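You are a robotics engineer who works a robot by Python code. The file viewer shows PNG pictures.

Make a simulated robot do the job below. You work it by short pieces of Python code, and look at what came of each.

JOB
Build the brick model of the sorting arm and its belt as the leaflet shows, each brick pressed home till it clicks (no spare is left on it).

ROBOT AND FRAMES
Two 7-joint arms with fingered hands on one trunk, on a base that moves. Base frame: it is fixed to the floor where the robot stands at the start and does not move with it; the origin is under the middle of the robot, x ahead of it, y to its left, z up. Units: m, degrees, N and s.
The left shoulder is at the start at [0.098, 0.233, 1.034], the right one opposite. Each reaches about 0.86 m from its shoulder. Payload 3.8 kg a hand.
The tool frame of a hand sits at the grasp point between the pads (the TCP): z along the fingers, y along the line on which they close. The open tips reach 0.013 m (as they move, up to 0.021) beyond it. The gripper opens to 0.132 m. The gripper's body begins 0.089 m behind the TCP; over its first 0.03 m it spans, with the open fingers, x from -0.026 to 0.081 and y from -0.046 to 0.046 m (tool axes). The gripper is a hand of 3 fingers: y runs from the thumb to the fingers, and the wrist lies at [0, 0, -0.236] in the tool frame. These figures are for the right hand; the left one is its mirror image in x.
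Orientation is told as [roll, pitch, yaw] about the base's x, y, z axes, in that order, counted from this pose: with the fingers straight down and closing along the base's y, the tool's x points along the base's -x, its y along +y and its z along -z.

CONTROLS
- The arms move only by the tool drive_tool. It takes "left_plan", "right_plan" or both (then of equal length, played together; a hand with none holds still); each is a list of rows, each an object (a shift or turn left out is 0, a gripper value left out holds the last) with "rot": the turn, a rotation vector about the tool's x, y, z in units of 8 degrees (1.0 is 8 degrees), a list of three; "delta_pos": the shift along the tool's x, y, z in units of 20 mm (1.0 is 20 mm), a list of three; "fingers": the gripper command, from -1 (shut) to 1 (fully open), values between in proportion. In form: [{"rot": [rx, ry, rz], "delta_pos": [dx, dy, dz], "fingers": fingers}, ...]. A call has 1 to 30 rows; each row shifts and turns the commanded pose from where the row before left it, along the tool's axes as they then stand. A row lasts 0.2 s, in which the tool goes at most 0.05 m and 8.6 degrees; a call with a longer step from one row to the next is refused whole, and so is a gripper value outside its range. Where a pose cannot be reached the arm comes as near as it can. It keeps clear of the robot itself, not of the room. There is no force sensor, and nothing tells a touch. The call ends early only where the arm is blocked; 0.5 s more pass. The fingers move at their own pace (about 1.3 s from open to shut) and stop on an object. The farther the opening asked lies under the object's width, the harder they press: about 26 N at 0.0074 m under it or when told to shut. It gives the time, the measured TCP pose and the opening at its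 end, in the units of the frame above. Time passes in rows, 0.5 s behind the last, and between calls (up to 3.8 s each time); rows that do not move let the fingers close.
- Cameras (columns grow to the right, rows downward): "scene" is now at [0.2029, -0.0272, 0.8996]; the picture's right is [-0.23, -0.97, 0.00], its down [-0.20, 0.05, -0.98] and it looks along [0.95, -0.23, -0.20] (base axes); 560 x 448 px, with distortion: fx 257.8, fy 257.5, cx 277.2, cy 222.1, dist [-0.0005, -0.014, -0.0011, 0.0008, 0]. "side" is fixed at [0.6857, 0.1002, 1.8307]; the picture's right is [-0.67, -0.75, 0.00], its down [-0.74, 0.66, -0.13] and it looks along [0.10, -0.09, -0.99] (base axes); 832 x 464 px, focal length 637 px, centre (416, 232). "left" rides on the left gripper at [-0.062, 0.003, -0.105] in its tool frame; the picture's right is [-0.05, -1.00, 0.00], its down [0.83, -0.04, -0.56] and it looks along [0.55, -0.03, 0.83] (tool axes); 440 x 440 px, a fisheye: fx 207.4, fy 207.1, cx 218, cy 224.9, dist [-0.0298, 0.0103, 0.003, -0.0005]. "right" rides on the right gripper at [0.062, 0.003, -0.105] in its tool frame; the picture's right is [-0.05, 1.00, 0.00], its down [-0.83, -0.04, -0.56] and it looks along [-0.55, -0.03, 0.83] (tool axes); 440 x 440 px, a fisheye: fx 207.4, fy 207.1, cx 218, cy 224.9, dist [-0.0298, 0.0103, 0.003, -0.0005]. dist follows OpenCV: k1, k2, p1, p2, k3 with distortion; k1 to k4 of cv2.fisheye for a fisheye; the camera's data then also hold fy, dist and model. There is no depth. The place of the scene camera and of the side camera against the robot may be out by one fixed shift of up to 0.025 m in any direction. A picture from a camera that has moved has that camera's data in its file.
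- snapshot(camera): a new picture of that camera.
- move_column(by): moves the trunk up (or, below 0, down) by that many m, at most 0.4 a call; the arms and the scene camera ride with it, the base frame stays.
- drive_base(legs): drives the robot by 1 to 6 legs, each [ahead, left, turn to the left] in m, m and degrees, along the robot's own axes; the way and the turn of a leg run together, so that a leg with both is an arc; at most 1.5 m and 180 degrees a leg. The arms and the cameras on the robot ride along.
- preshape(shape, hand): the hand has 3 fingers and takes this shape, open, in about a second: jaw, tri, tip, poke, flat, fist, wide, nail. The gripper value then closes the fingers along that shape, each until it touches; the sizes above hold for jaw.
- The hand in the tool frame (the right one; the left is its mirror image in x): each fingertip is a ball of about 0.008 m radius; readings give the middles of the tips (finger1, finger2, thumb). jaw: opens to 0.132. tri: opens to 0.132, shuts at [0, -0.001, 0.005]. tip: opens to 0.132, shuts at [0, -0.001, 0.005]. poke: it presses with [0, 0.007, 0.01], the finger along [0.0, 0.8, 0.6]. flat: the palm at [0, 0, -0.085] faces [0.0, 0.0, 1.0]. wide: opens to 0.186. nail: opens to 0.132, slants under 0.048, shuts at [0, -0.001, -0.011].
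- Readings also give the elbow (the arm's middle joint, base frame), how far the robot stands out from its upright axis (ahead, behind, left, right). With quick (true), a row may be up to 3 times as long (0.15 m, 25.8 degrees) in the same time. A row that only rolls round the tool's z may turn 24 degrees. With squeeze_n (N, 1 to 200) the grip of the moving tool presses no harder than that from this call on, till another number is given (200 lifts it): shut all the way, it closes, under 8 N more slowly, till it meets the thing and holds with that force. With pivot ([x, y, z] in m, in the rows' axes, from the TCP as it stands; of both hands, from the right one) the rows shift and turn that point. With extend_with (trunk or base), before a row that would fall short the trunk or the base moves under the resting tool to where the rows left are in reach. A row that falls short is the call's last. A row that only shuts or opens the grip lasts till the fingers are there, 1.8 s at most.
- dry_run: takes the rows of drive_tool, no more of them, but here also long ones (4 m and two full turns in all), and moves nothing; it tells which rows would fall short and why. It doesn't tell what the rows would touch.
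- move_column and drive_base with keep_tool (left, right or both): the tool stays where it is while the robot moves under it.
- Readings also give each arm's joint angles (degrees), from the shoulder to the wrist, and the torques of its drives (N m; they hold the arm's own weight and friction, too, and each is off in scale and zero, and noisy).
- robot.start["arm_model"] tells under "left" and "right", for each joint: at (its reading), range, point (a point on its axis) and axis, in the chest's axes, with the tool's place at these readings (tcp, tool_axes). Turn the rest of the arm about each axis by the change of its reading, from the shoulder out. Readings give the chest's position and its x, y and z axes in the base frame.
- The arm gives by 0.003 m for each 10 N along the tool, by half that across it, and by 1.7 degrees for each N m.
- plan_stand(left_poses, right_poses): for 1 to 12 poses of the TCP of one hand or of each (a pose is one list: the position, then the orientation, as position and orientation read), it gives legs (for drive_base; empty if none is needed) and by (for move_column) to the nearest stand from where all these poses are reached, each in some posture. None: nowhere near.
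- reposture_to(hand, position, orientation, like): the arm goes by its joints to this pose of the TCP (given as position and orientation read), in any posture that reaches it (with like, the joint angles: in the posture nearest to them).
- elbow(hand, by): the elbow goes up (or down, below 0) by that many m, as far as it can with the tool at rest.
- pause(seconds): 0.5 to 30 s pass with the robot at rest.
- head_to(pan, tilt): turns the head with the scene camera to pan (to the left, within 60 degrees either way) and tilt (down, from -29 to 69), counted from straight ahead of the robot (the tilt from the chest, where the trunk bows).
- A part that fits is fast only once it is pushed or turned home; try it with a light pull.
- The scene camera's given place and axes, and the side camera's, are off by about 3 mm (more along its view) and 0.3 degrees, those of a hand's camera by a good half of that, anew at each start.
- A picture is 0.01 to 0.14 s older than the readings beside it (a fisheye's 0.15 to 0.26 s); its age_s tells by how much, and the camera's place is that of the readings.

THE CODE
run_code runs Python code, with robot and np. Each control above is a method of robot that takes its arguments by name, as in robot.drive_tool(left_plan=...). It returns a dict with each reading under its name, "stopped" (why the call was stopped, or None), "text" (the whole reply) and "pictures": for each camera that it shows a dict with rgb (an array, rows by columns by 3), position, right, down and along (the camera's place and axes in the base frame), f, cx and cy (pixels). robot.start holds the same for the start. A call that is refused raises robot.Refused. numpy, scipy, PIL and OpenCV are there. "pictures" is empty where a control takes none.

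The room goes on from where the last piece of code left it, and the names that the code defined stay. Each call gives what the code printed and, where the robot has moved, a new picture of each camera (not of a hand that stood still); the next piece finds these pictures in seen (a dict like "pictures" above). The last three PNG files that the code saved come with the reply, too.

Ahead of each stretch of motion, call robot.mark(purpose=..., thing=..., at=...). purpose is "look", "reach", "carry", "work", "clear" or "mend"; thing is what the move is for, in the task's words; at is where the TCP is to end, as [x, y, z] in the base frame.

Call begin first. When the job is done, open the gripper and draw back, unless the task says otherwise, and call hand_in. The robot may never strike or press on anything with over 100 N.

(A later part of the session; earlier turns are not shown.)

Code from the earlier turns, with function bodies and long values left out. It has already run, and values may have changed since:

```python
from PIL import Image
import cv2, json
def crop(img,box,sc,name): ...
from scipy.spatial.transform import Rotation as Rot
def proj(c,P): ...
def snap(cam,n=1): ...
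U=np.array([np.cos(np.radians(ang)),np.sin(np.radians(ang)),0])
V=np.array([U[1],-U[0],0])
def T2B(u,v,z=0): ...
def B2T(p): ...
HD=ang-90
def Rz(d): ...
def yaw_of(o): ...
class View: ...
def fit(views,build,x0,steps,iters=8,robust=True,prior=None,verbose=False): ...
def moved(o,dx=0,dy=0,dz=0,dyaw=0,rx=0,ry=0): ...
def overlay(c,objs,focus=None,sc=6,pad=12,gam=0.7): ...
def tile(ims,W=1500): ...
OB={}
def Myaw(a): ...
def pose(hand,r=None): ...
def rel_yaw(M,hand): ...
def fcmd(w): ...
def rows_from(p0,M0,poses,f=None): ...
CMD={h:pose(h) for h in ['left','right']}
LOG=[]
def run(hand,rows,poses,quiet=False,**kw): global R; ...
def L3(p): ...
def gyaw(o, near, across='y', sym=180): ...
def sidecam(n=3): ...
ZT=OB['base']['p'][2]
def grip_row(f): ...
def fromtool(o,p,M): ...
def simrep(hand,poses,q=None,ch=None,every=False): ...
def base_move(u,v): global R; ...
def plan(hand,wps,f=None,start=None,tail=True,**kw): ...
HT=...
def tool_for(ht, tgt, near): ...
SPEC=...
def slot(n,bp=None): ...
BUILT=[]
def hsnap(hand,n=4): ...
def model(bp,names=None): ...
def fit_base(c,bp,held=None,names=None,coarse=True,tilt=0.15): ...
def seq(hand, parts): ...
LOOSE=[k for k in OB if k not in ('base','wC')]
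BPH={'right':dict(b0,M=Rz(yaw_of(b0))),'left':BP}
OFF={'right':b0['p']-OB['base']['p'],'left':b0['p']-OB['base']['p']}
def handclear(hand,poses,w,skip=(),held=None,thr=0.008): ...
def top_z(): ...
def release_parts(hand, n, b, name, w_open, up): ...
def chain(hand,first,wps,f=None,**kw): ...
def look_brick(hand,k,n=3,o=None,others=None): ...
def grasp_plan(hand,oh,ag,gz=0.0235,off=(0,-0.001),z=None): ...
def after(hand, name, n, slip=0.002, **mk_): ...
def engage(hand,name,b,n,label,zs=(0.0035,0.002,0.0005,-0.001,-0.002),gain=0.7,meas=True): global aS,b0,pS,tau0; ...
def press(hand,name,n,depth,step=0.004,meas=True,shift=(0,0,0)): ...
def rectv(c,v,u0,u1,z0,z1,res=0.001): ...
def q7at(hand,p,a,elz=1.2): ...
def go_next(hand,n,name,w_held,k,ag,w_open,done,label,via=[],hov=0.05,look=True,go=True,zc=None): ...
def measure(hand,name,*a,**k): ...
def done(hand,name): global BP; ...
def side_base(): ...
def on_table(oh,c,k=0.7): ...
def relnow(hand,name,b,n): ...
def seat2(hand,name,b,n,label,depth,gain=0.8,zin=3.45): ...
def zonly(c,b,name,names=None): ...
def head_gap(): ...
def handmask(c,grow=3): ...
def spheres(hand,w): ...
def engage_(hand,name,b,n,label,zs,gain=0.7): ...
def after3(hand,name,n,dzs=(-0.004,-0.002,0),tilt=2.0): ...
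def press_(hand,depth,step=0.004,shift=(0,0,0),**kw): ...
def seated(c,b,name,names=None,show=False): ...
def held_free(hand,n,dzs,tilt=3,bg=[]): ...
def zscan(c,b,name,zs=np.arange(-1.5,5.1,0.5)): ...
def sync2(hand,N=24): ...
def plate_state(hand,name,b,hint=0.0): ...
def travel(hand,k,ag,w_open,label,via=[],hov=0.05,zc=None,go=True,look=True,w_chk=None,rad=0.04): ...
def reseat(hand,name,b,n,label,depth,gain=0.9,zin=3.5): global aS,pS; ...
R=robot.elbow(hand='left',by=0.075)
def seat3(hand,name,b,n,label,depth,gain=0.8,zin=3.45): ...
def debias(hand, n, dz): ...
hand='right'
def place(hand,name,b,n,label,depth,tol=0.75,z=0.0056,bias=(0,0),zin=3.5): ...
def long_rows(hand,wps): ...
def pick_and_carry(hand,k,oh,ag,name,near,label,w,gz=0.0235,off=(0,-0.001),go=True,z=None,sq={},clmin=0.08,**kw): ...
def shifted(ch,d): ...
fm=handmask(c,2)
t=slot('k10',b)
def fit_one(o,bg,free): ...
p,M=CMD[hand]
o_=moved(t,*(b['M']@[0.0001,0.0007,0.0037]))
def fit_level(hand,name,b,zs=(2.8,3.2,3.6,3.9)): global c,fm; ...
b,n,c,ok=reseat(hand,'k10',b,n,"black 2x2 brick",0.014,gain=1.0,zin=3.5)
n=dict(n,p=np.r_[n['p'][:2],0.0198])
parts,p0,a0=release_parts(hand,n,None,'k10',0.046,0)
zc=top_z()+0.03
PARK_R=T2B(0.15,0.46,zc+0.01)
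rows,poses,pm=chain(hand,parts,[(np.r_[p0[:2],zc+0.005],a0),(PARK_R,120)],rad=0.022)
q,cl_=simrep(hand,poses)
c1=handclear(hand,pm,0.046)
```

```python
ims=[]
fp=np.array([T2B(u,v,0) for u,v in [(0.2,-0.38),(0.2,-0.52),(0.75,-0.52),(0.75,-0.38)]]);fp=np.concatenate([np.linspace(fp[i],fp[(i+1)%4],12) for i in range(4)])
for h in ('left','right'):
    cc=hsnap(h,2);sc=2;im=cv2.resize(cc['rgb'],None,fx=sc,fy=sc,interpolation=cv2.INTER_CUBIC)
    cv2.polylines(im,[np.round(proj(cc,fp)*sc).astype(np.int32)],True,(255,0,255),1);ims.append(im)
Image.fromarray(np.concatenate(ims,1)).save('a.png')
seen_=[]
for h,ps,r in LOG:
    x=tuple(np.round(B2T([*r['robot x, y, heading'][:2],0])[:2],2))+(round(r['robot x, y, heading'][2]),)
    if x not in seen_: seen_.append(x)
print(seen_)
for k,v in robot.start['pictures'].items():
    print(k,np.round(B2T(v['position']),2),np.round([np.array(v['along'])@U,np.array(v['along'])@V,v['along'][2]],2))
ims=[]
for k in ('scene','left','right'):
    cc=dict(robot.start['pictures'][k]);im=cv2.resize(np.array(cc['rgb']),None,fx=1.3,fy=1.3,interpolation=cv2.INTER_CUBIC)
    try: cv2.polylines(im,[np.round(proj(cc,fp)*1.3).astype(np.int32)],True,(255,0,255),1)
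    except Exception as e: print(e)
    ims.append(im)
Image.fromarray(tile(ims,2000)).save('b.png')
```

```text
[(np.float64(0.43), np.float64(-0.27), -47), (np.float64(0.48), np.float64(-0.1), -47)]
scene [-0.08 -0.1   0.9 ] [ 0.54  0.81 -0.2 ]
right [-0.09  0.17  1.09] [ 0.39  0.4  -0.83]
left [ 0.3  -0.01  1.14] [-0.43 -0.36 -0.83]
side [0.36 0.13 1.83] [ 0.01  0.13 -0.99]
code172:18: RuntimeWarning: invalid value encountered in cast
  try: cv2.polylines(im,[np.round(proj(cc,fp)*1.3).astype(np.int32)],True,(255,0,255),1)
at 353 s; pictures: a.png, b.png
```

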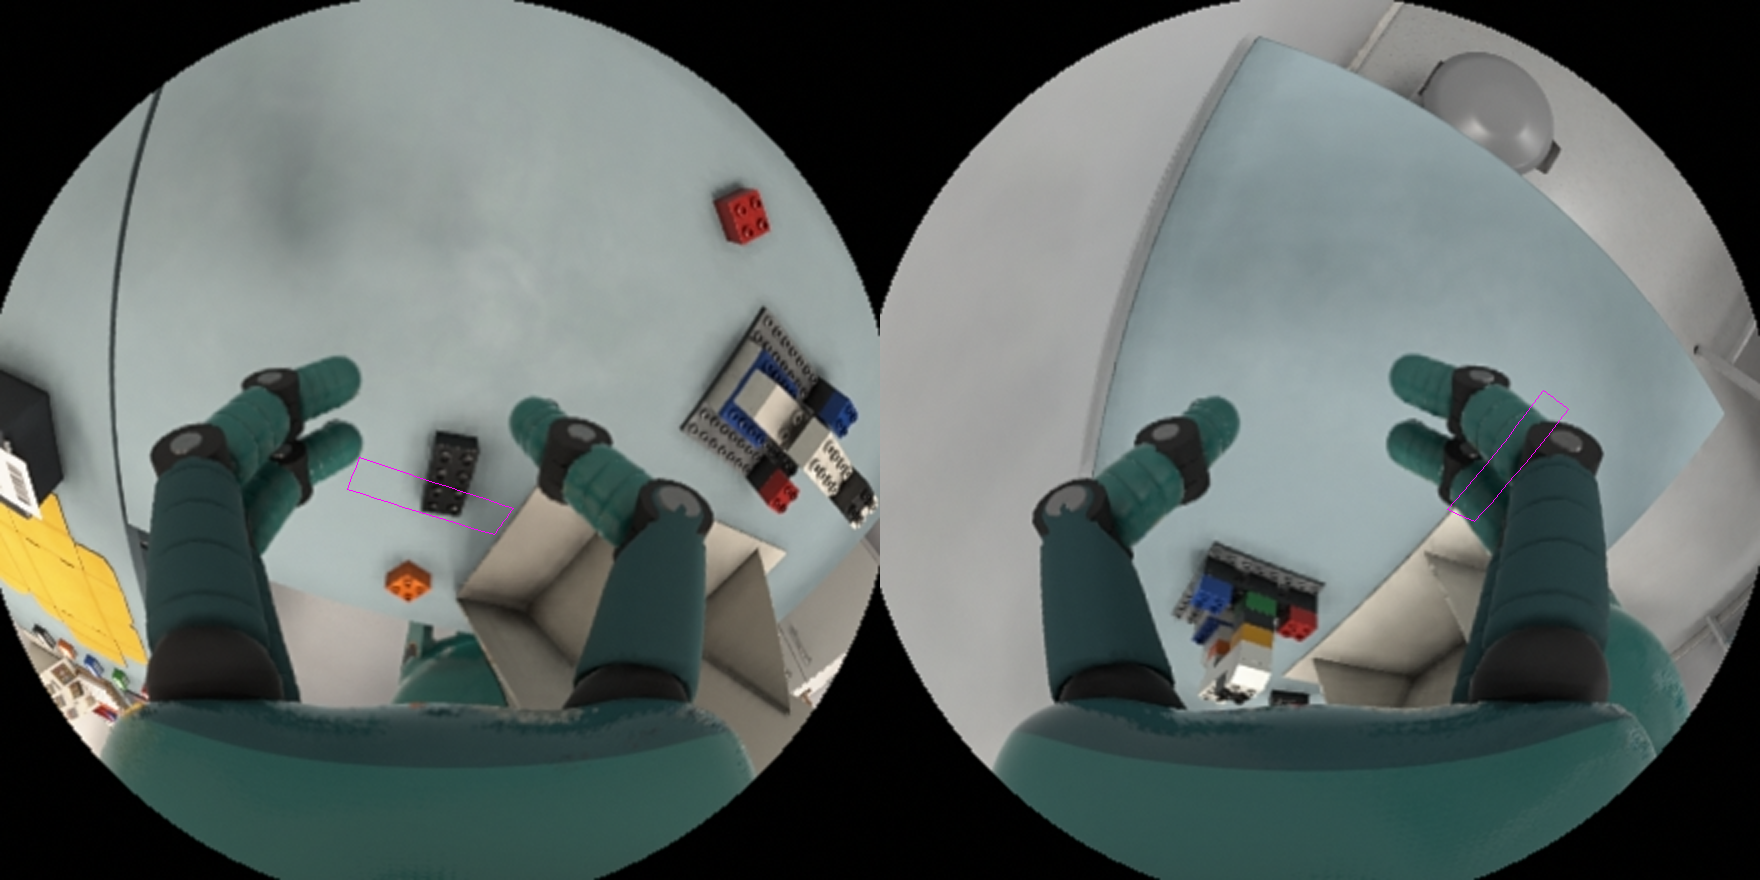

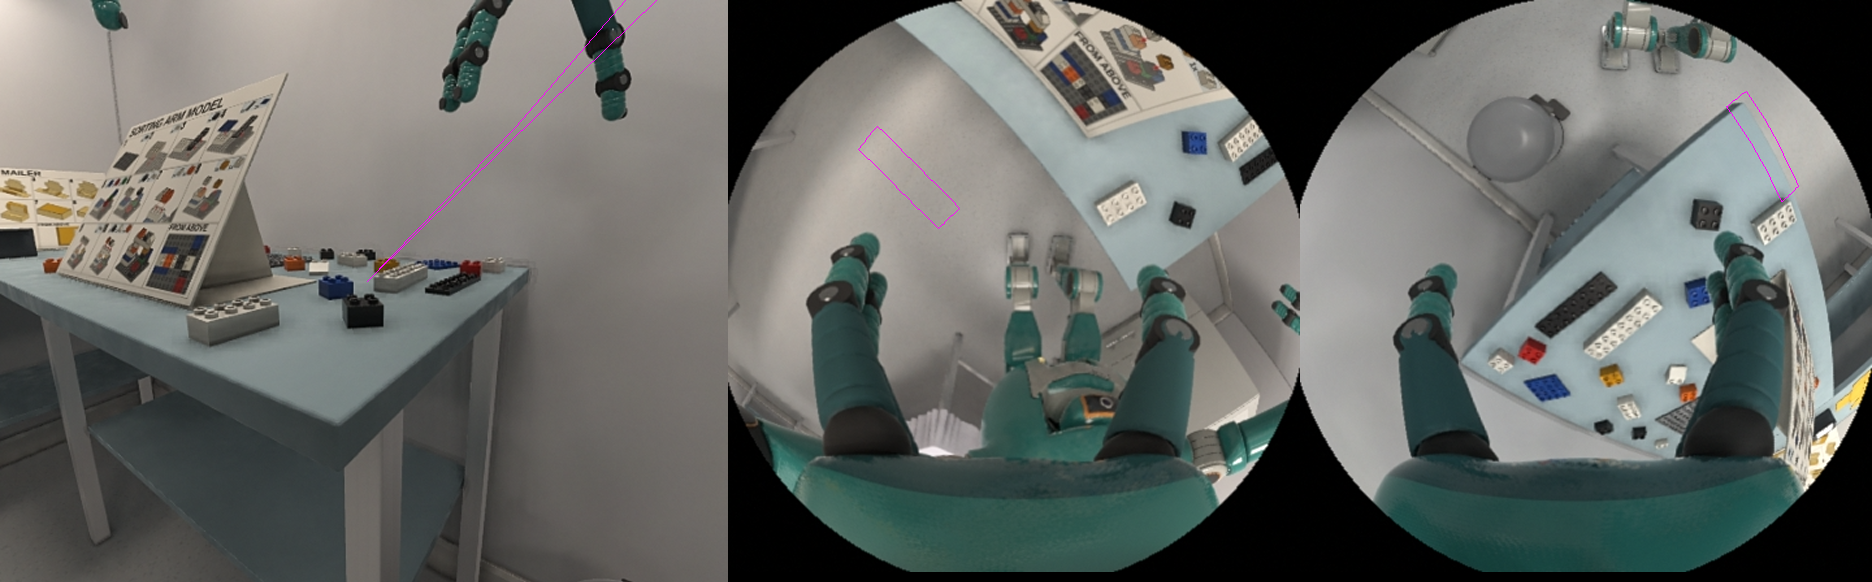

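```python
o=OB['orB'];robot.mark(purpose="reach",thing="orange 2x2 brick",at=L3(o['p']+[0,0,0.022]))
base_move(0.4765,-0.225)
for h in ('left','right'):
    p,M=sync2(h);print(np.round(np.degrees(Rot.from_matrix(Myaw(rel_yaw(M,h)).T@M).as_rotvec()),2),'read-cmd',np.round((pose(h)[0]-p)*1000,1));CMD[h]=(p,Myaw(rel_yaw(M,h)))
hand='left';c=hsnap(hand)
b1,s1,e1=fit_base(c,BPH['right']);print('base seen by left - BPH right',np.round((b1['p']-BPH['right']['p'])*1000,1),yaw_of(b1)-yaw_of(BPH['right']),e1)
ok_,_=look_brick(hand,'kspare');oh,_=look_brick(hand,'orB')
```

```text
base [ 0.4748 -0.2212  0.    ] 0.30391943006089406 None
left T [0.7903 0.2109 0.9509] yaw 19.9 err mm [-1.1 -0.5  0.9] rot err [0.1 0.  0.5] w 0.0452 stopped None
  q [123.2, 87.2, -112.4, 114.3, -74.9, 70.3, -25.5] elbow [ 0.9696 -0.0105  1.2776] clear [0.38  0.175 0.13 ] chest [0.534, 0.4264, 1.1502] t 354.3
  tips [[-0.0122, 0.0304, 0.005], [0.0129, 0.0316, 0.0056], [-0.0002, -0.032, 0.0048]] tau [11.27, -0.03, 6.01, -1.35, 0.03, 0.1, 0.1]
right T [0.1513 0.3422 0.9709] yaw 119.8 err mm [-3.1  2.  -0.3] rot err [ 0.2 -0.2  0.6] w 0.0464 stopped None
  q [107.8, 70.9, -91.0, 79.4, -74.2, 82.8, 0.2] elbow [0.0285 0.0717 1.2373] clear [0.298 0.196 0.153] chest [0.534, 0.4264, 1.1502] t 354.3
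  tips [[0.0123, 0.0307, 0.004], [-0.0122, 0.0315, 0.005], [-0.0001, -0.0312, 0.004]] tau [15.08, 3.35, 4.53, -1.4, -0.09, 0.12, 0.11]
left 24 cmd shift [-1.8 -0.1  0.5] rot [0.2  0.04 0.47] sd [0.13 0.16 0.15]
[ 0.2   0.04 -0.  ] read-cmd [ 0.7 -0.3  0.4]
right 22 cmd shift [-2.7  2.2 -1. ] rot [ 0.1  -0.19  0.61] sd [0.13 0.18 0.21]
[ 0.1 -0.2  0. ] read-cmd [-0.4 -0.3  0.6]
base seen by left - BPH right [-0.4  3.5 -1.8] 0.020219518903303424 0.74
kspare seen-expected mm [ 3.   2.6 -6. ] dyaw 12.02 ex [0.41] z 0.7925
orB seen-expected mm [-0.5 -1.4 -3.2] dyaw -0.19 ex [0.85] z 0.7953
at 354 s; pictures: scene, right, left, side, a.png
```

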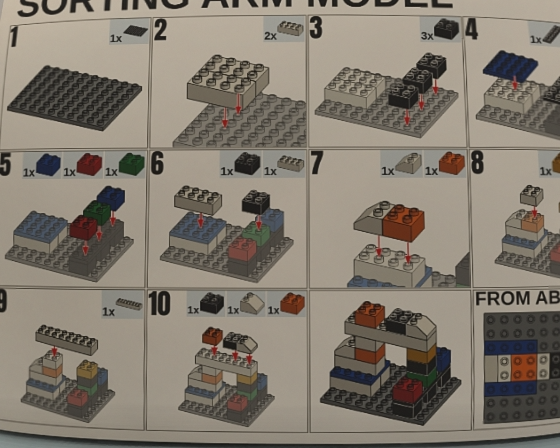

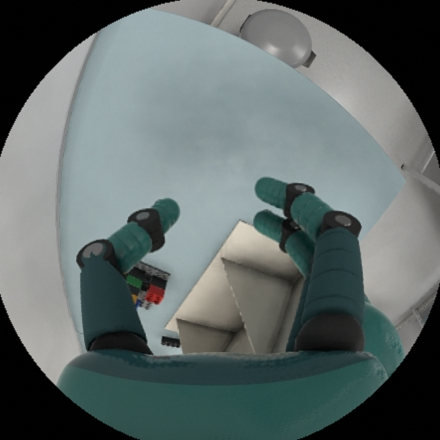

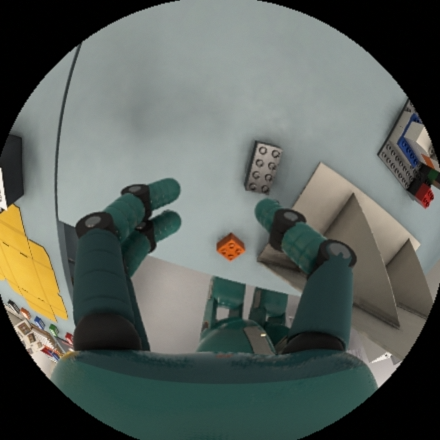

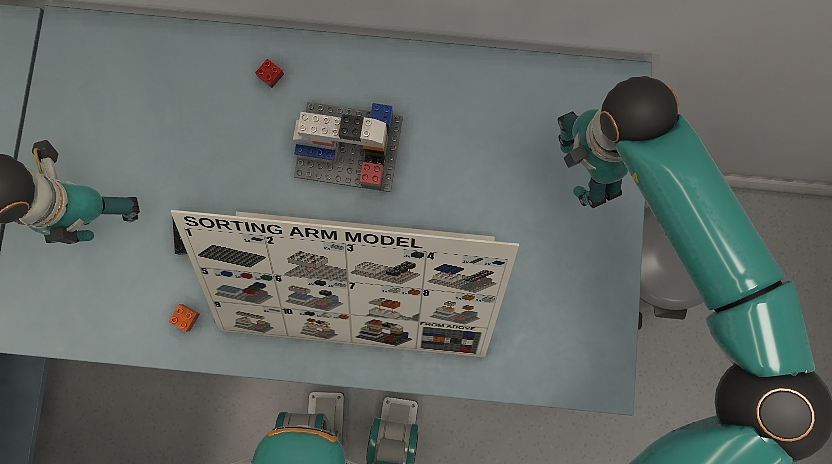

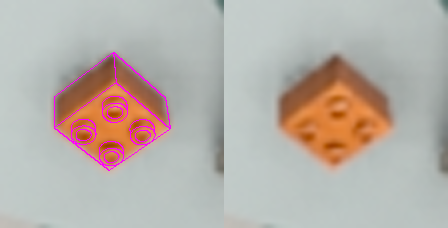

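```python
BPH['left']=dict(b1,M=Rz(yaw_of(b1)),p=np.r_[b1['p'][:2],BPH['left']['p'][2]])
ag=gyaw(OB['orB'],67,'y',90);o=moved(OB['orB'],*OFF[hand]);pe=o['p']+[0,0,0.048]
rows,poses=plan(hand,[(T2B(0.755,0.115,0.875),ag-8),(pe,ag)],f=fcmd(0.045),rad=0.04);q,cl_=simrep(hand,poses);c1=handclear(hand,poses,0.046)
txt=robot.dry_run(left_plan=rows+rows_from(*poses[-1],[(pe-[0,0,0.026],Myaw(ag))]))['text'];print(txt[:400])
if 'every row' in txt and min(c1.values())>0.01:
    run(hand,rows,poses);oh,c=look_brick(hand,'orB')
```

```text
left 11 rows; min clear [363. 137.  72.] end [363. 137.  72.] max e 0.0 end elbow [0.9567 0.022  1.2505] swivel 30 q [ 114.   81. -120.  141. -103.   57.   60.] margin [ 47.  58.  27.   3.  61.  45. 112.]
  hand clear mm: {'leaf': np.float64(20.4)}
every row is in reach
left fingertips at the last pose, as now bent (base frame): [[0.911, 0.411, 0.816], [0.889, 0.403, 0.815], [0.921, 0.348, 0.817]]
left T [0.7151 0.0802 0.8459] yaw 66.6 err mm [-1.7  0.2 -0.6] rot err [0.4  0.3  0.23] w 0.0445 stopped None
  q [110.2, 80.8, -116.8, 141.2, -104.0, 57.5, 59.3] elbow [0.9594 0.0208 1.2442] clear [0.366 0.138 0.073] chest [0.5333, 0.4283, 1.1533] t 356.7
  tips [[-0.0122, 0.0304, 0.005], [0.0122, 0.0296, 0.0064], [-0.0002, -0.032, 0.0048]] tau [9.6, 1.77, 4.57, 0.79, 0.0, 0.01, 0.06]
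orB seen-expected mm [-0.  -2.8 -1. ] dyaw -0.10 ex [0.73] z 0.7975
at 357 s; pictures: scene, left, side, a.png
```

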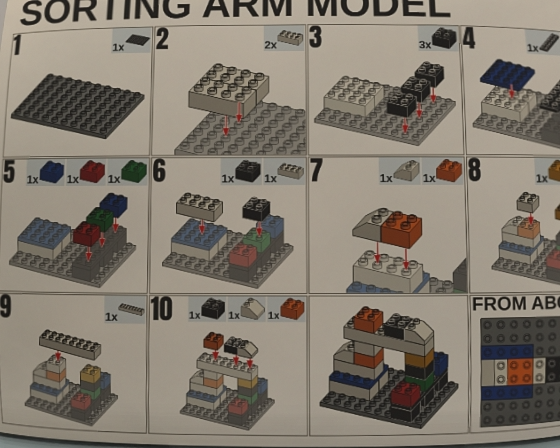

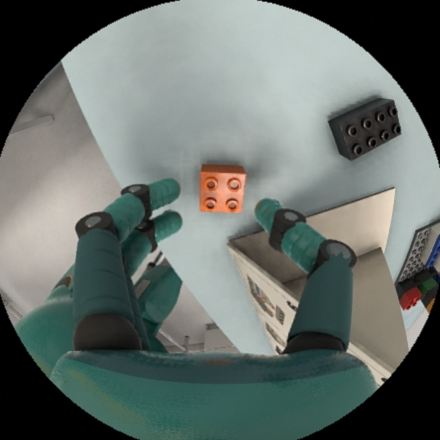

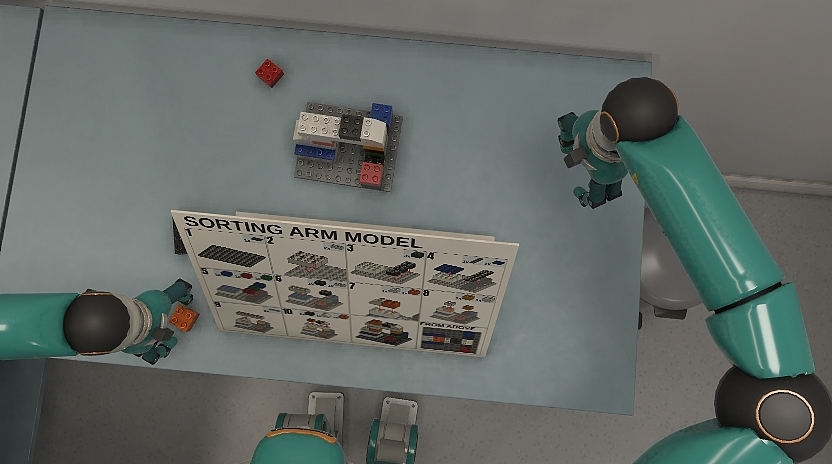

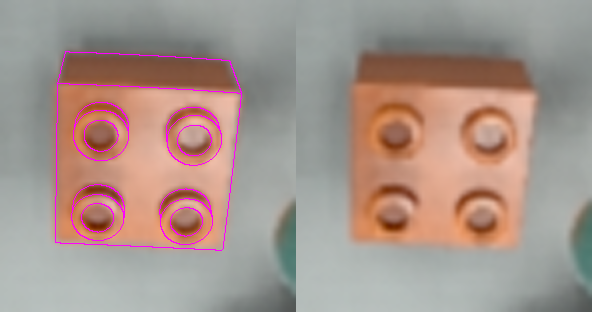

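```python
o=on_table(oh,c);ag=gyaw(oh,67,'y',90)
r1,p1,g,n=grasp_plan(hand,o,ag,0.0218,(0,0.0002),ZT)
t=slot('o10',BPH[hand]);p,a=tool_for(n,t,87);zc=top_z()+0.016+n['p'][2]
wps=[(g+[0,0,0.026],ag),(T2B(0.765,0.14,0.885),ag+2),(T2B(0.77,0.34,zc-0.005),78),(T2B(0.62,0.387,zc),84),(np.r_[p[:2],zc],a),(p+[0,0,0.0095],a)]
r2,p2=plan(hand,wps,start=p1[-1],rad=0.024);c1=handclear(hand,p1,0.046,skip=['orB']);q,cl_=simrep(hand,p1+p2);c2=handclear(hand,p2,0.028,skip=['orB'],held=n);print(len(r2),a)
txt=robot.dry_run(left_plan=r1+r2)['text'];print(txt[:300])
if 'every row' in txt and cl_[:2].min()>0.08 and min(c2.values())>0.001 and c1['leaf']>0.012:
    robot.mark(purpose="reach",thing="orange 2x2 brick",at=L3(g));run(hand,r1,p1,quiet=True);print('width',R[hand+'_width'])
    if not R['stopped'] and 0.022<R[hand+'_width']<0.035:
        HT[hand]=n;LOOSE.remove('orB');robot.mark(purpose="carry",thing="orange 2x2 brick",at=L3(p));run(hand,r2,p2)
        if not R['stopped']: b,n,c=measure(hand,'o10',BPH[hand])
```

```text
hand clear mm: {'leaf': np.float64(21.0)}
left 25 rows; min clear [175. 122.  69.] end [175. 139. 170.] max e 0.0 end elbow [0.6945 0.1495 1.228 ] swivel 32 q [ 117.   27. -105.   51.  -60.   77.   38.] margin [ 51.  50.  29.   4.  56.  36. 110.]
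  hand clear mm: {'w9': np.float64(5.5), 'leaf': np.float64(21.9)}
20 86.61005178004473
every row is in reach
left fingertips at the last pose, as now bent (base frame): [[0.964, 0.053, 0.933], [0.946, 0.037, 0.932], [0.995, -0.003, 0.934]]
width 0.0266
left T [0.5208 0.3852 0.9374] yaw 86.6 err mm [-0.6  1.2  0.8] rot err [0.2  0.4  0.01] w 0.0269 stopped None
  q [118.2, 28.6, -105.2, 53.1, -60.2, 75.7, 38.9] elbow [0.7006 0.1499 1.2288] clear [0.179 0.141 0.167] chest [0.5334, 0.4272, 1.1503] t 363.4
  tips [[-0.0124, 0.0212, 0.0043], [0.0119, 0.0196, 0.0053], [-0.0005, -0.0224, 0.0049]] tau [18.75, 5.58, 4.35, -2.99, -0.04, -0.06, 0.11]
base-BP mm [-0.9  3.4 -3.3] yaw -0.15 tilt [-0.17 -0.77] ex 0.71
held in tool mm [ 0.42 -0.26 20.26] tilt [0.92 0.85] sd [0.08 0.08 0.1  0.12 0.18 0.11] ex 0.71
held vs slot (mm, yaw, lean) [-1.31 -0.36 11.33] 1.52 [ 0.31 -1.33]
at 363 s; pictures: scene, left, side, a.png
```

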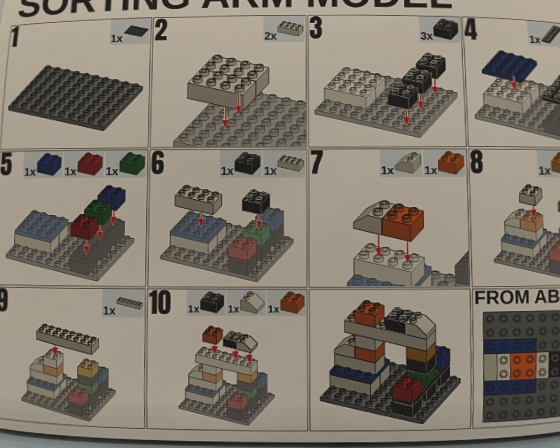

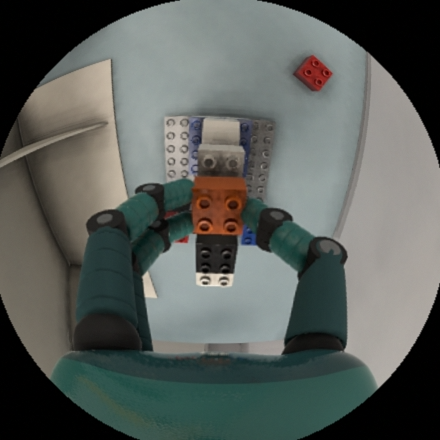

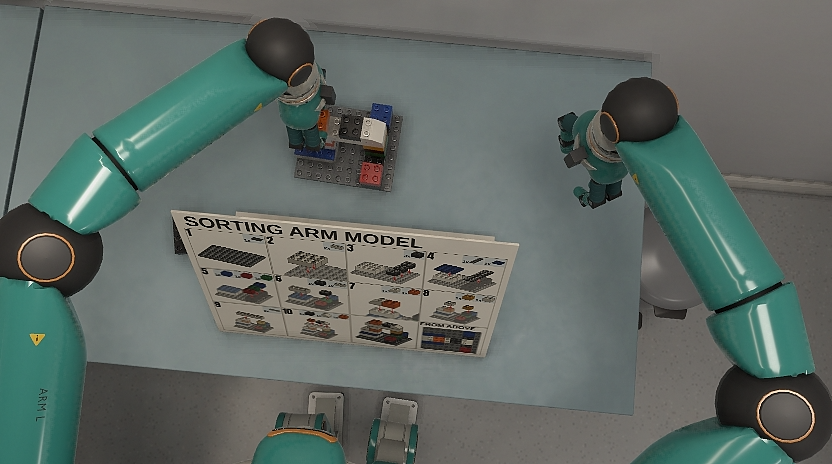

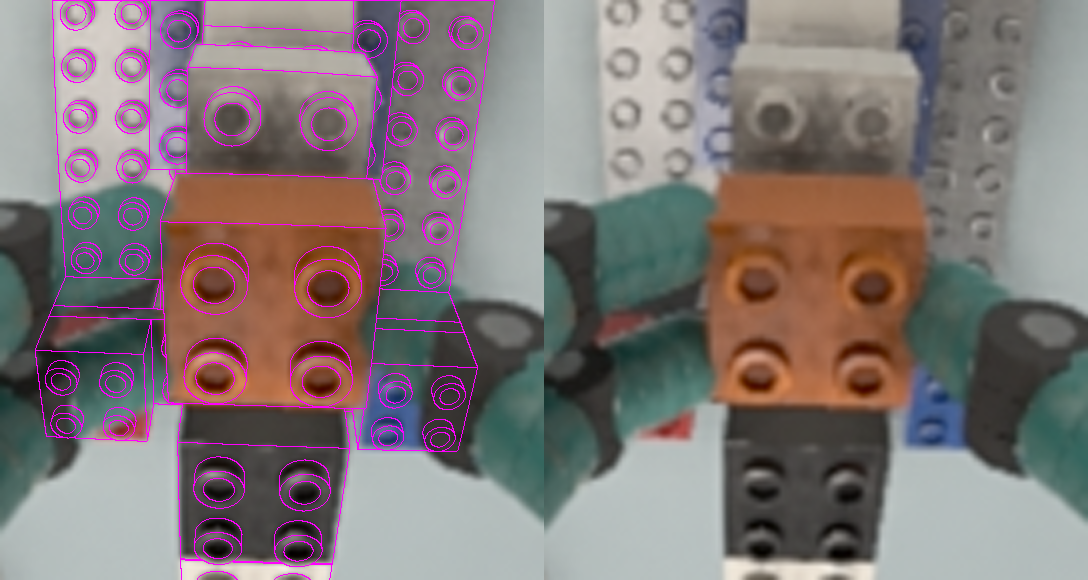

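```python
for k in ('k10','s10','w9','s7'): print(k,zscan(c,b,k),seated(c,b,k))
b,n,c,ok=place(hand,'o10',b,n,"orange 2x2 brick",0.0145,tol=1.1,z=0.0058)
```

```text
k10 (-0.11, 0.81) z -0.19 corners [-0.1  -0.26 -0.28 -0.12] ex 0.80
s10 (0.15, 0.91) z 0.53 corners [0.24 0.77 0.82 0.29] ex 0.92
w9 (-0.54, 0.65) z -2.86 corners [-1.38 -4.24 -4.34 -1.48] ex 0.65
s7 (1.99, 0.73) z 3.65 corners [4.08 2.8  3.22 4.5 ] ex 0.75
step [ 1.24  0.32 -5.53] 4 rows
base-BP mm [-1.7  4.  -3. ] yaw -0.27 tilt [-0.24 -0.82] ex 0.72
held in tool mm [ 0.64 -0.33 20.49] tilt [0.64 1.03] sd [0.08 0.07 0.11 0.11 0.17 0.1 ] ex 0.76
held vs slot (mm, yaw, lean) [-0.23  0.91  5.21] 0.18 [-0.09 -1.53]
5 rows F(tool) [-0.1 -0.2 -7.3] M [-0.19 -0.17 -0.06] read-cmd [-0.4 -0.5  4.5]
base-BP mm [-1.6  4.1 -6.1] yaw -0.08 tilt [-0.17 -0.94] ex 0.72
held in tool mm [ 0.87 -0.23 20.29] tilt [0.49 0.68] sd [0.08 0.07 0.1  0.11 0.17 0.1 ] ex 0.76
held vs slot (mm, yaw, lean) [ 0.25 -0.05  2.79] -0.14 [-0.25 -1.32]
arm gave mm [ 0.1  0.1 -3.1]
5 rows F(tool) [ -1.6   2.7 -27.7] M [ 0.13 -0.06 -0.05] read-cmd [ 0.1  0.  15.2] w 0.028
base-BP mm [ -1.9   4.6 -16. ] yaw -0.13 tilt [-0.16 -1.15] ex 0.72
held in tool mm [ 0.66 -0.11 18.78] tilt [ 0.14 -0.41] sd [0.08 0.08 0.1  0.11 0.2  0.14] ex 0.7
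held vs slot (mm, yaw, lean) [-0.03  0.05  0.11] 0.13 [-0.7  -0.38]
arm gave mm [ -0.2   0.6 -13. ]
ok True (-0.32, 0.72)
at 367 s; pictures: scene, left, side, a.png
```

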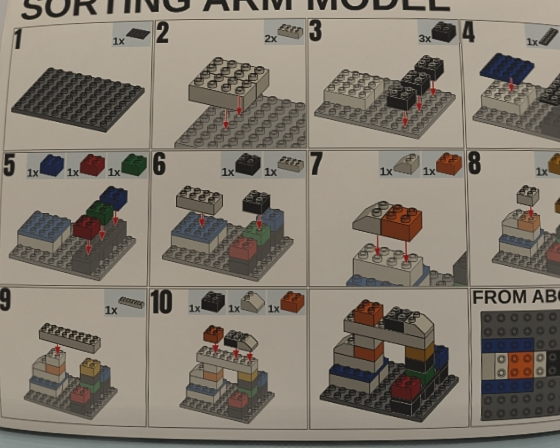

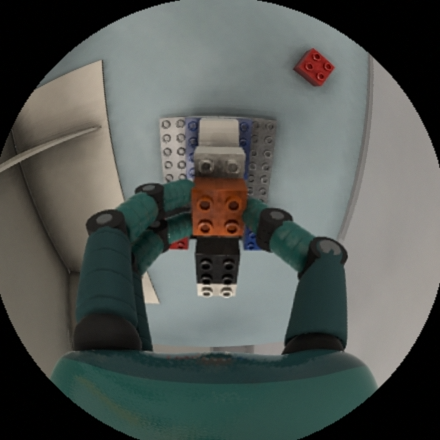

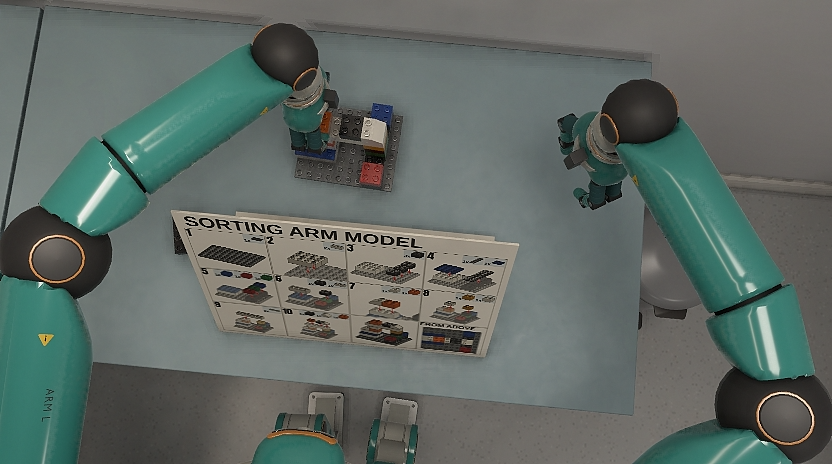

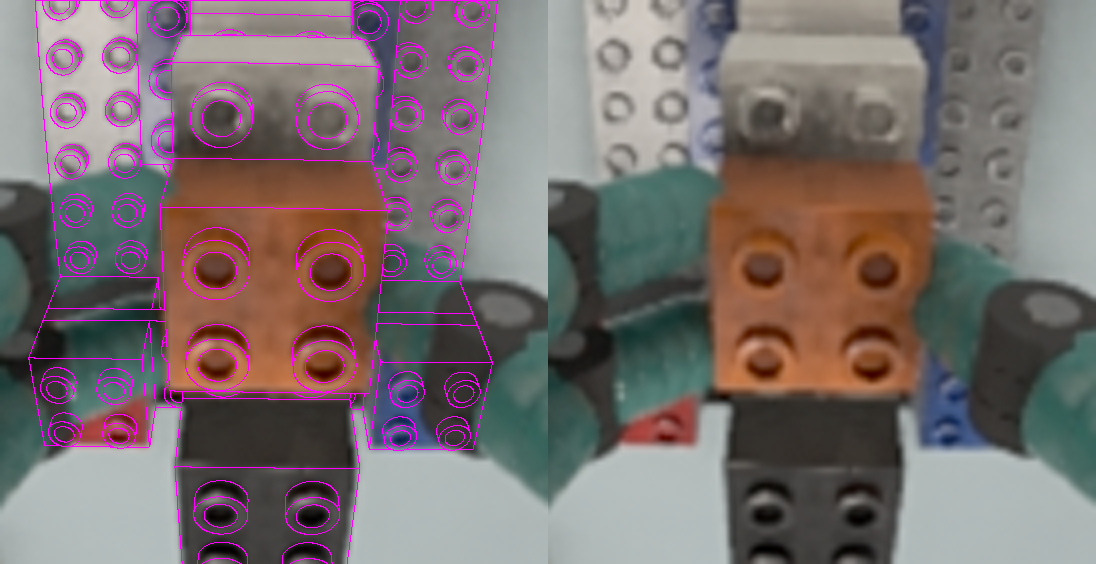

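```python
done(hand,'o10')
parts,p0,a0=release_parts(hand,n,None,'o10',0.046,0);zc=top_z()+0.03;END_L=T2B(0.71,0.37,0.95)
r0,q0=seq(hand,parts);r1,q1=plan(hand,[(np.r_[p0[:2],zc+0.005],a0),(END_L,90)],start=q0[-1],rad=0.022)
for r_ in r1[3:]: r_['fingers']=fcmd(0.11)
q,cl_=simrep(hand,q0+q1);c1=handclear(hand,q1[:4],0.046);c2=handclear(hand,q1[3:],0.11)
if cl_[:2].min()>0.08 and min(c1.values())>0.001 and min(c2.values())>0.001:
    robot.mark(purpose="clear",thing="finished brick model",at=L3(END_L));run(hand,r0+r1,q0+q1)
    c=hsnap(hand,8);b,s1,e1=fit_base(c,BPH[hand]);print(np.round((b['p']-BPH[hand]['p'])*1000,1),e1)
    for k in ('bp','w6','s7','w9','o10','k10','s10','red','blu'): print(k,zscan(c,b,k),seated(c,b,k))
    im,raw=overlay(c,model(b),sc=7,pad=8);Image.fromarray(tile([im,raw],2000)).save('a.png')
```

```text
left 14 rows; min clear [165. 126. 157.] end [280. 181. 161.] max e 0.0 end elbow [0.8422 0.1114 1.2579] swivel 31 q [ 117.   55. -109.   71.  -63.   74.   32.] margin [ 51.  50.  38.  49. 101.  37. 135.]
  hand clear mm: {'o10': np.float64(5.5)}
  hand clear mm: {}
left T [0.7107 0.369  0.951 ] yaw 89.7 err mm [-0.2  1.2  1. ] rot err [0.2 0.3 0.3] w 0.1088 stopped None
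  q [118.8, 56.4, -109.1, 73.0, -63.1, 73.0, 32.7] elbow [0.849  0.1091 1.2629] clear [0.284 0.183 0.16 ] chest [0.5344, 0.4261, 1.1488] t 370.8
  tips [[-0.0121, 0.0632, 0.0057], [0.0123, 0.0631, 0.006], [0.0003, -0.0644, 0.004]] tau [17.81, 3.89, 5.85, -2.91, 0.05, -0.01, 0.08]
[ 1.5 -2.  -0.1] 0.83
bp (0.07, 0.8) z -0.03 corners [ 0.24 -0.27 -0.31  0.2 ] ex 0.80
w6 (-0.07, 0.86) z 0.26 corners [ 0.24  0.55  0.29 -0.02] ex 0.86
s7 (0.51, 0.86) z -0.06 corners [-0.79  0.55  0.66 -0.68] ex 0.87
w9 (-0.1, 0.87) z 0.76 corners [-0.1   1.39  1.61  0.12] ex 0.86
o10 (0.14, 0.86) z 0.34 corners [0.07 0.51 0.61 0.17] ex 0.85
k10 (0.1, 0.88) z 0.01 corners [ 0.1  -0.15 -0.09  0.16] ex 0.88
s10 (-0.21, 0.92) z -0.25 corners [ 0.05 -0.38 -0.55 -0.11] ex 0.92
red (-0.13, 0.89) z -0.16 corners [-0.22 -0.22 -0.09 -0.09] ex 0.89
blu (-0.19, 0.92) z -0.00 corners [-0.17 -0.05  0.16  0.05] ex 0.92
at 371 s; pictures: scene, left, side, a.png
```

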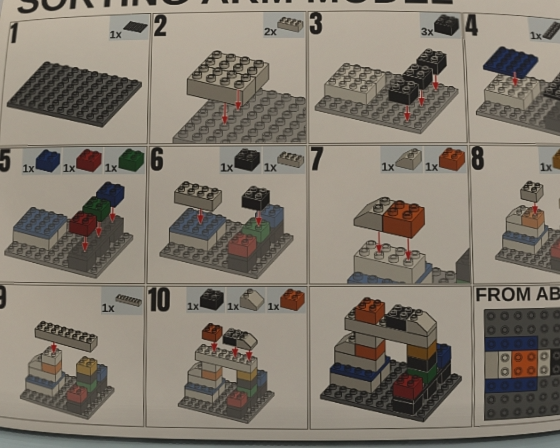

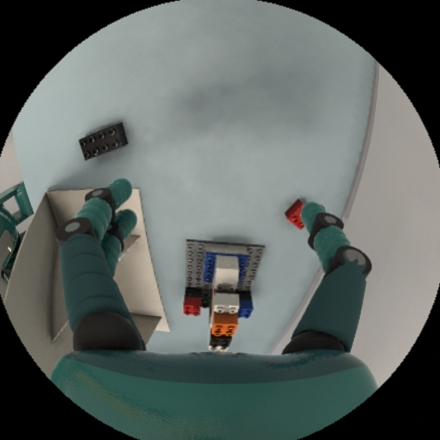

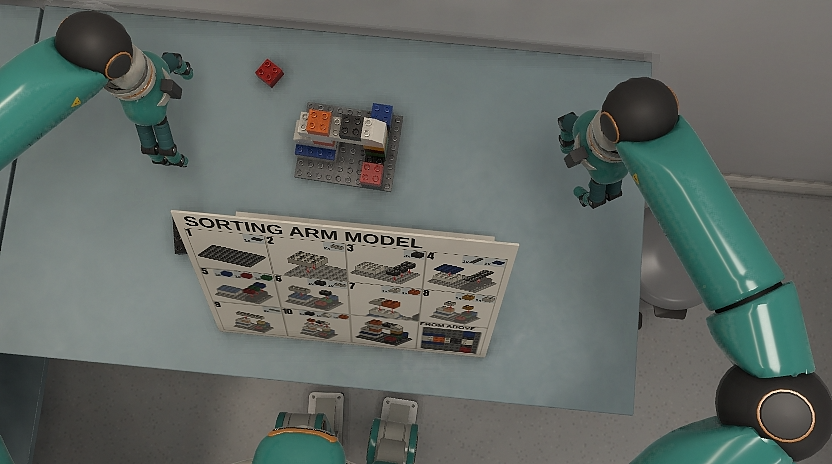

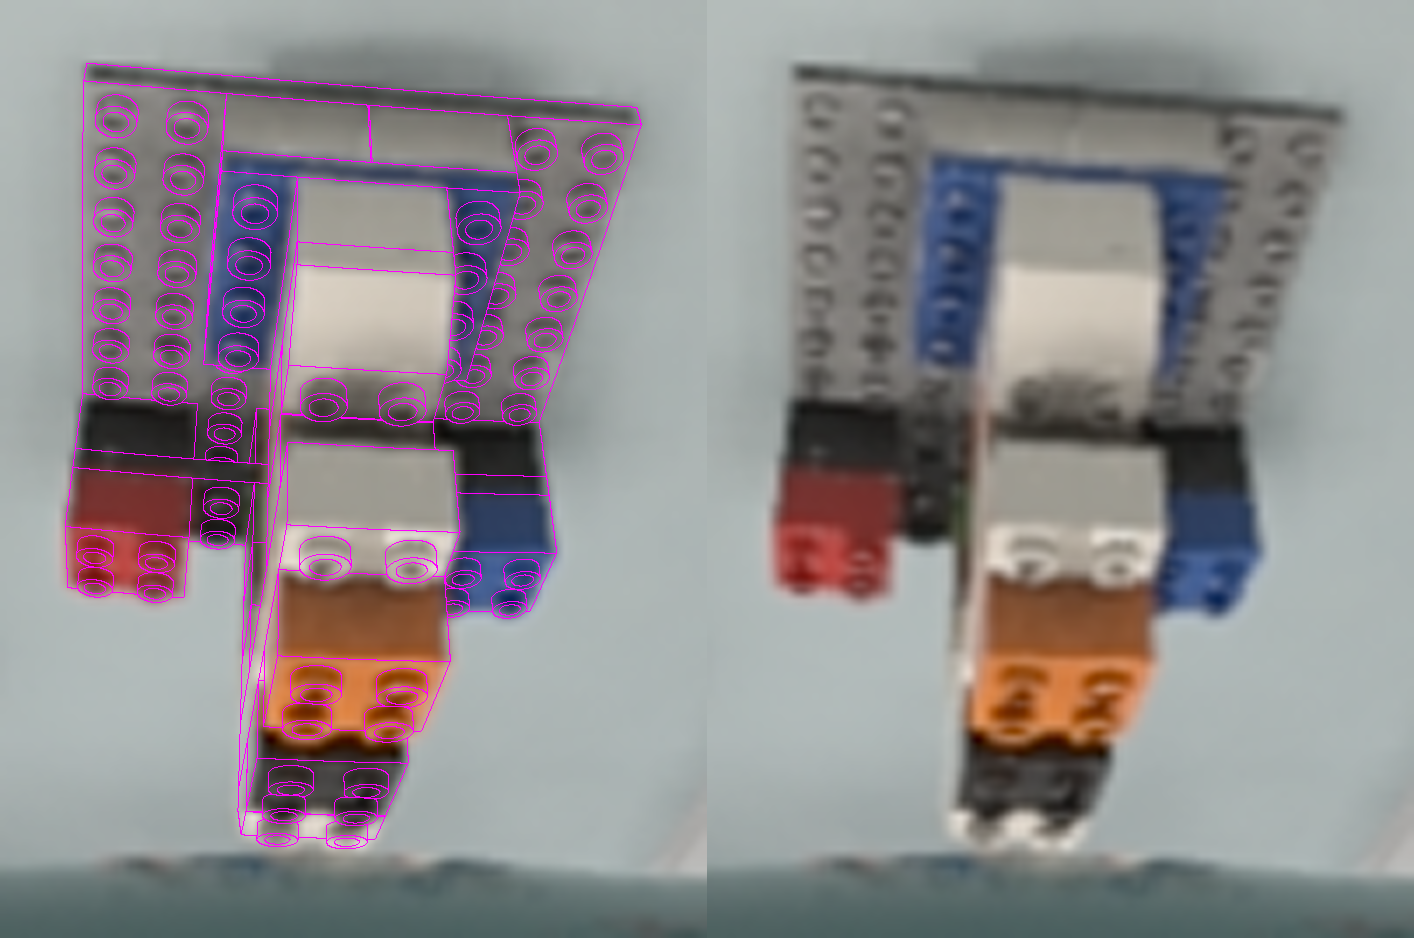

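```python
handclear('right',[CMD['right']]*2,0.11)
robot.mark(purpose="clear",thing="finished brick model",at=L3(CMD['right'][0]));run('right',[grip_row(fcmd(0.11))],[CMD['right']],quiet=True)
s=snap('scene',4);s_=sidecam(4)
a=cv2.resize(s['rgb'][275:440,300:560],None,fx=4,fy=4,interpolation=cv2.INTER_CUBIC);b_=cv2.resize(s_['rgb'][90:200,280:420],None,fx=6,fy=6,interpolation=cv2.INTER_CUBIC)
Image.fromarray(tile([a,b_],2000)).save('a.png')
nb,x=side_base();print('left loose',LOOSE,'built',len(BUILT),set(SPEC)-set(BUILT))
s0=np.array(robot.start['pictures']['side']['rgb']);Image.fromarray(np.concatenate([cv2.resize(im[30:380,140:670],None,fx=1.7,fy=1.7) for im in (s0,s_['rgb'])],1)).save('b.png')
```

```text
hand clear mm: {}
side: base moved since last [ 2.14  1.44 -0.67] T [0.4893 0.3856 0.7985] yaw 356.59 [0.47]
left loose ['redA', 'kspare'] built 20 set()
at 372 s; pictures: scene, right, side, a.png, b.png
```

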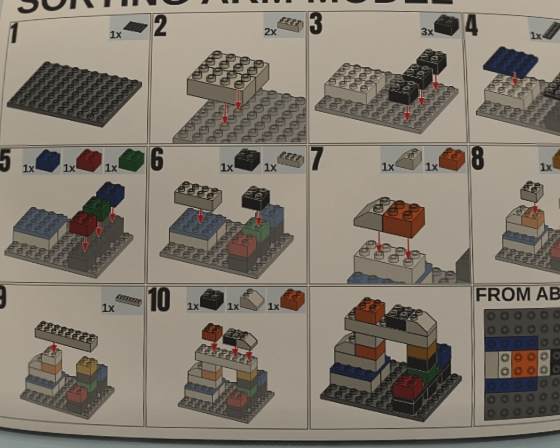

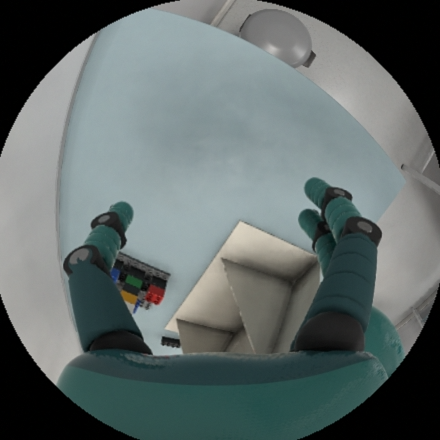

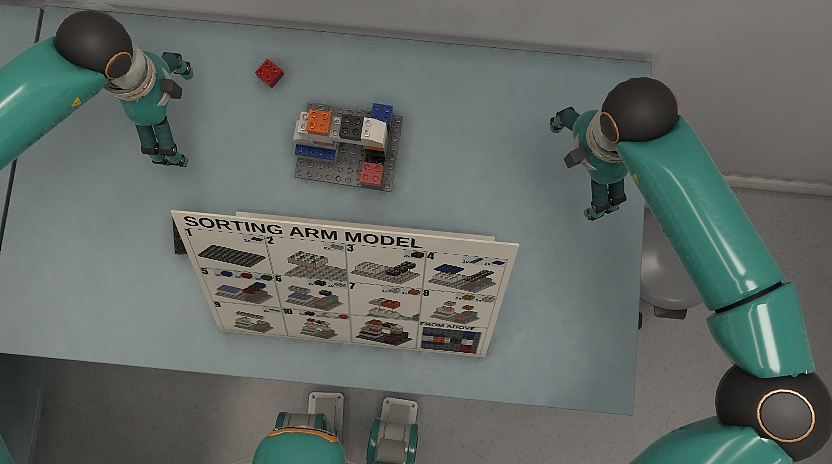

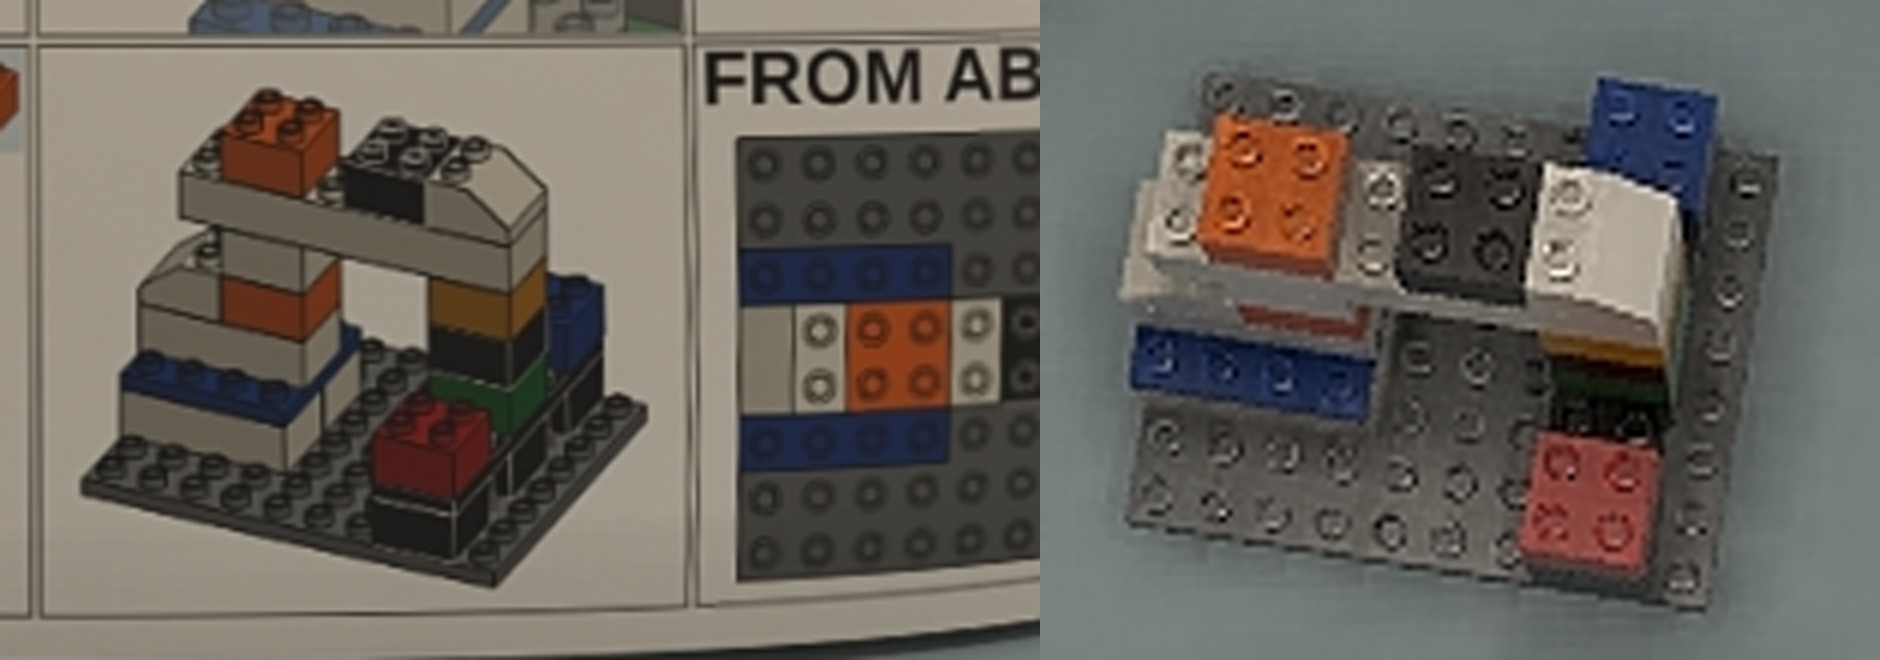

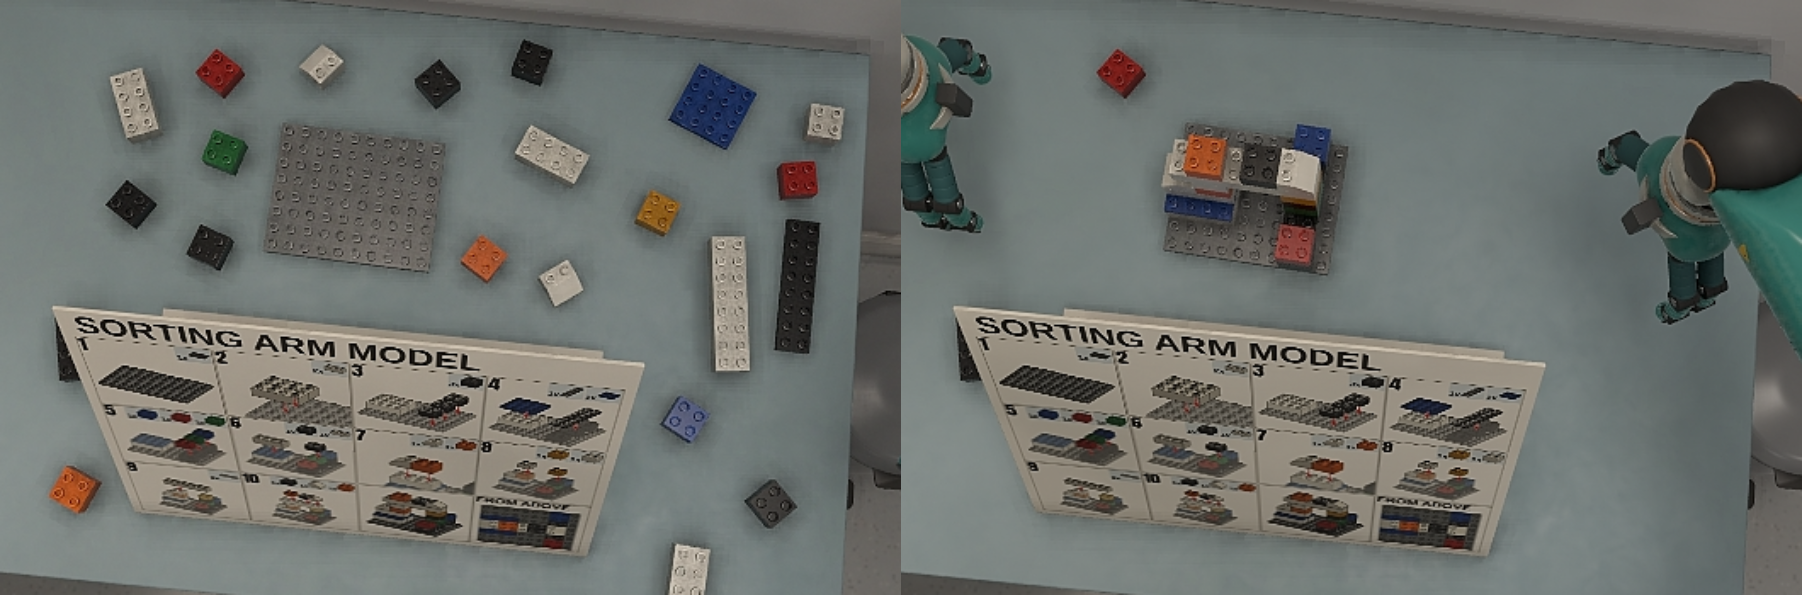

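Request:
hand_in()

```text
Handed in.
```

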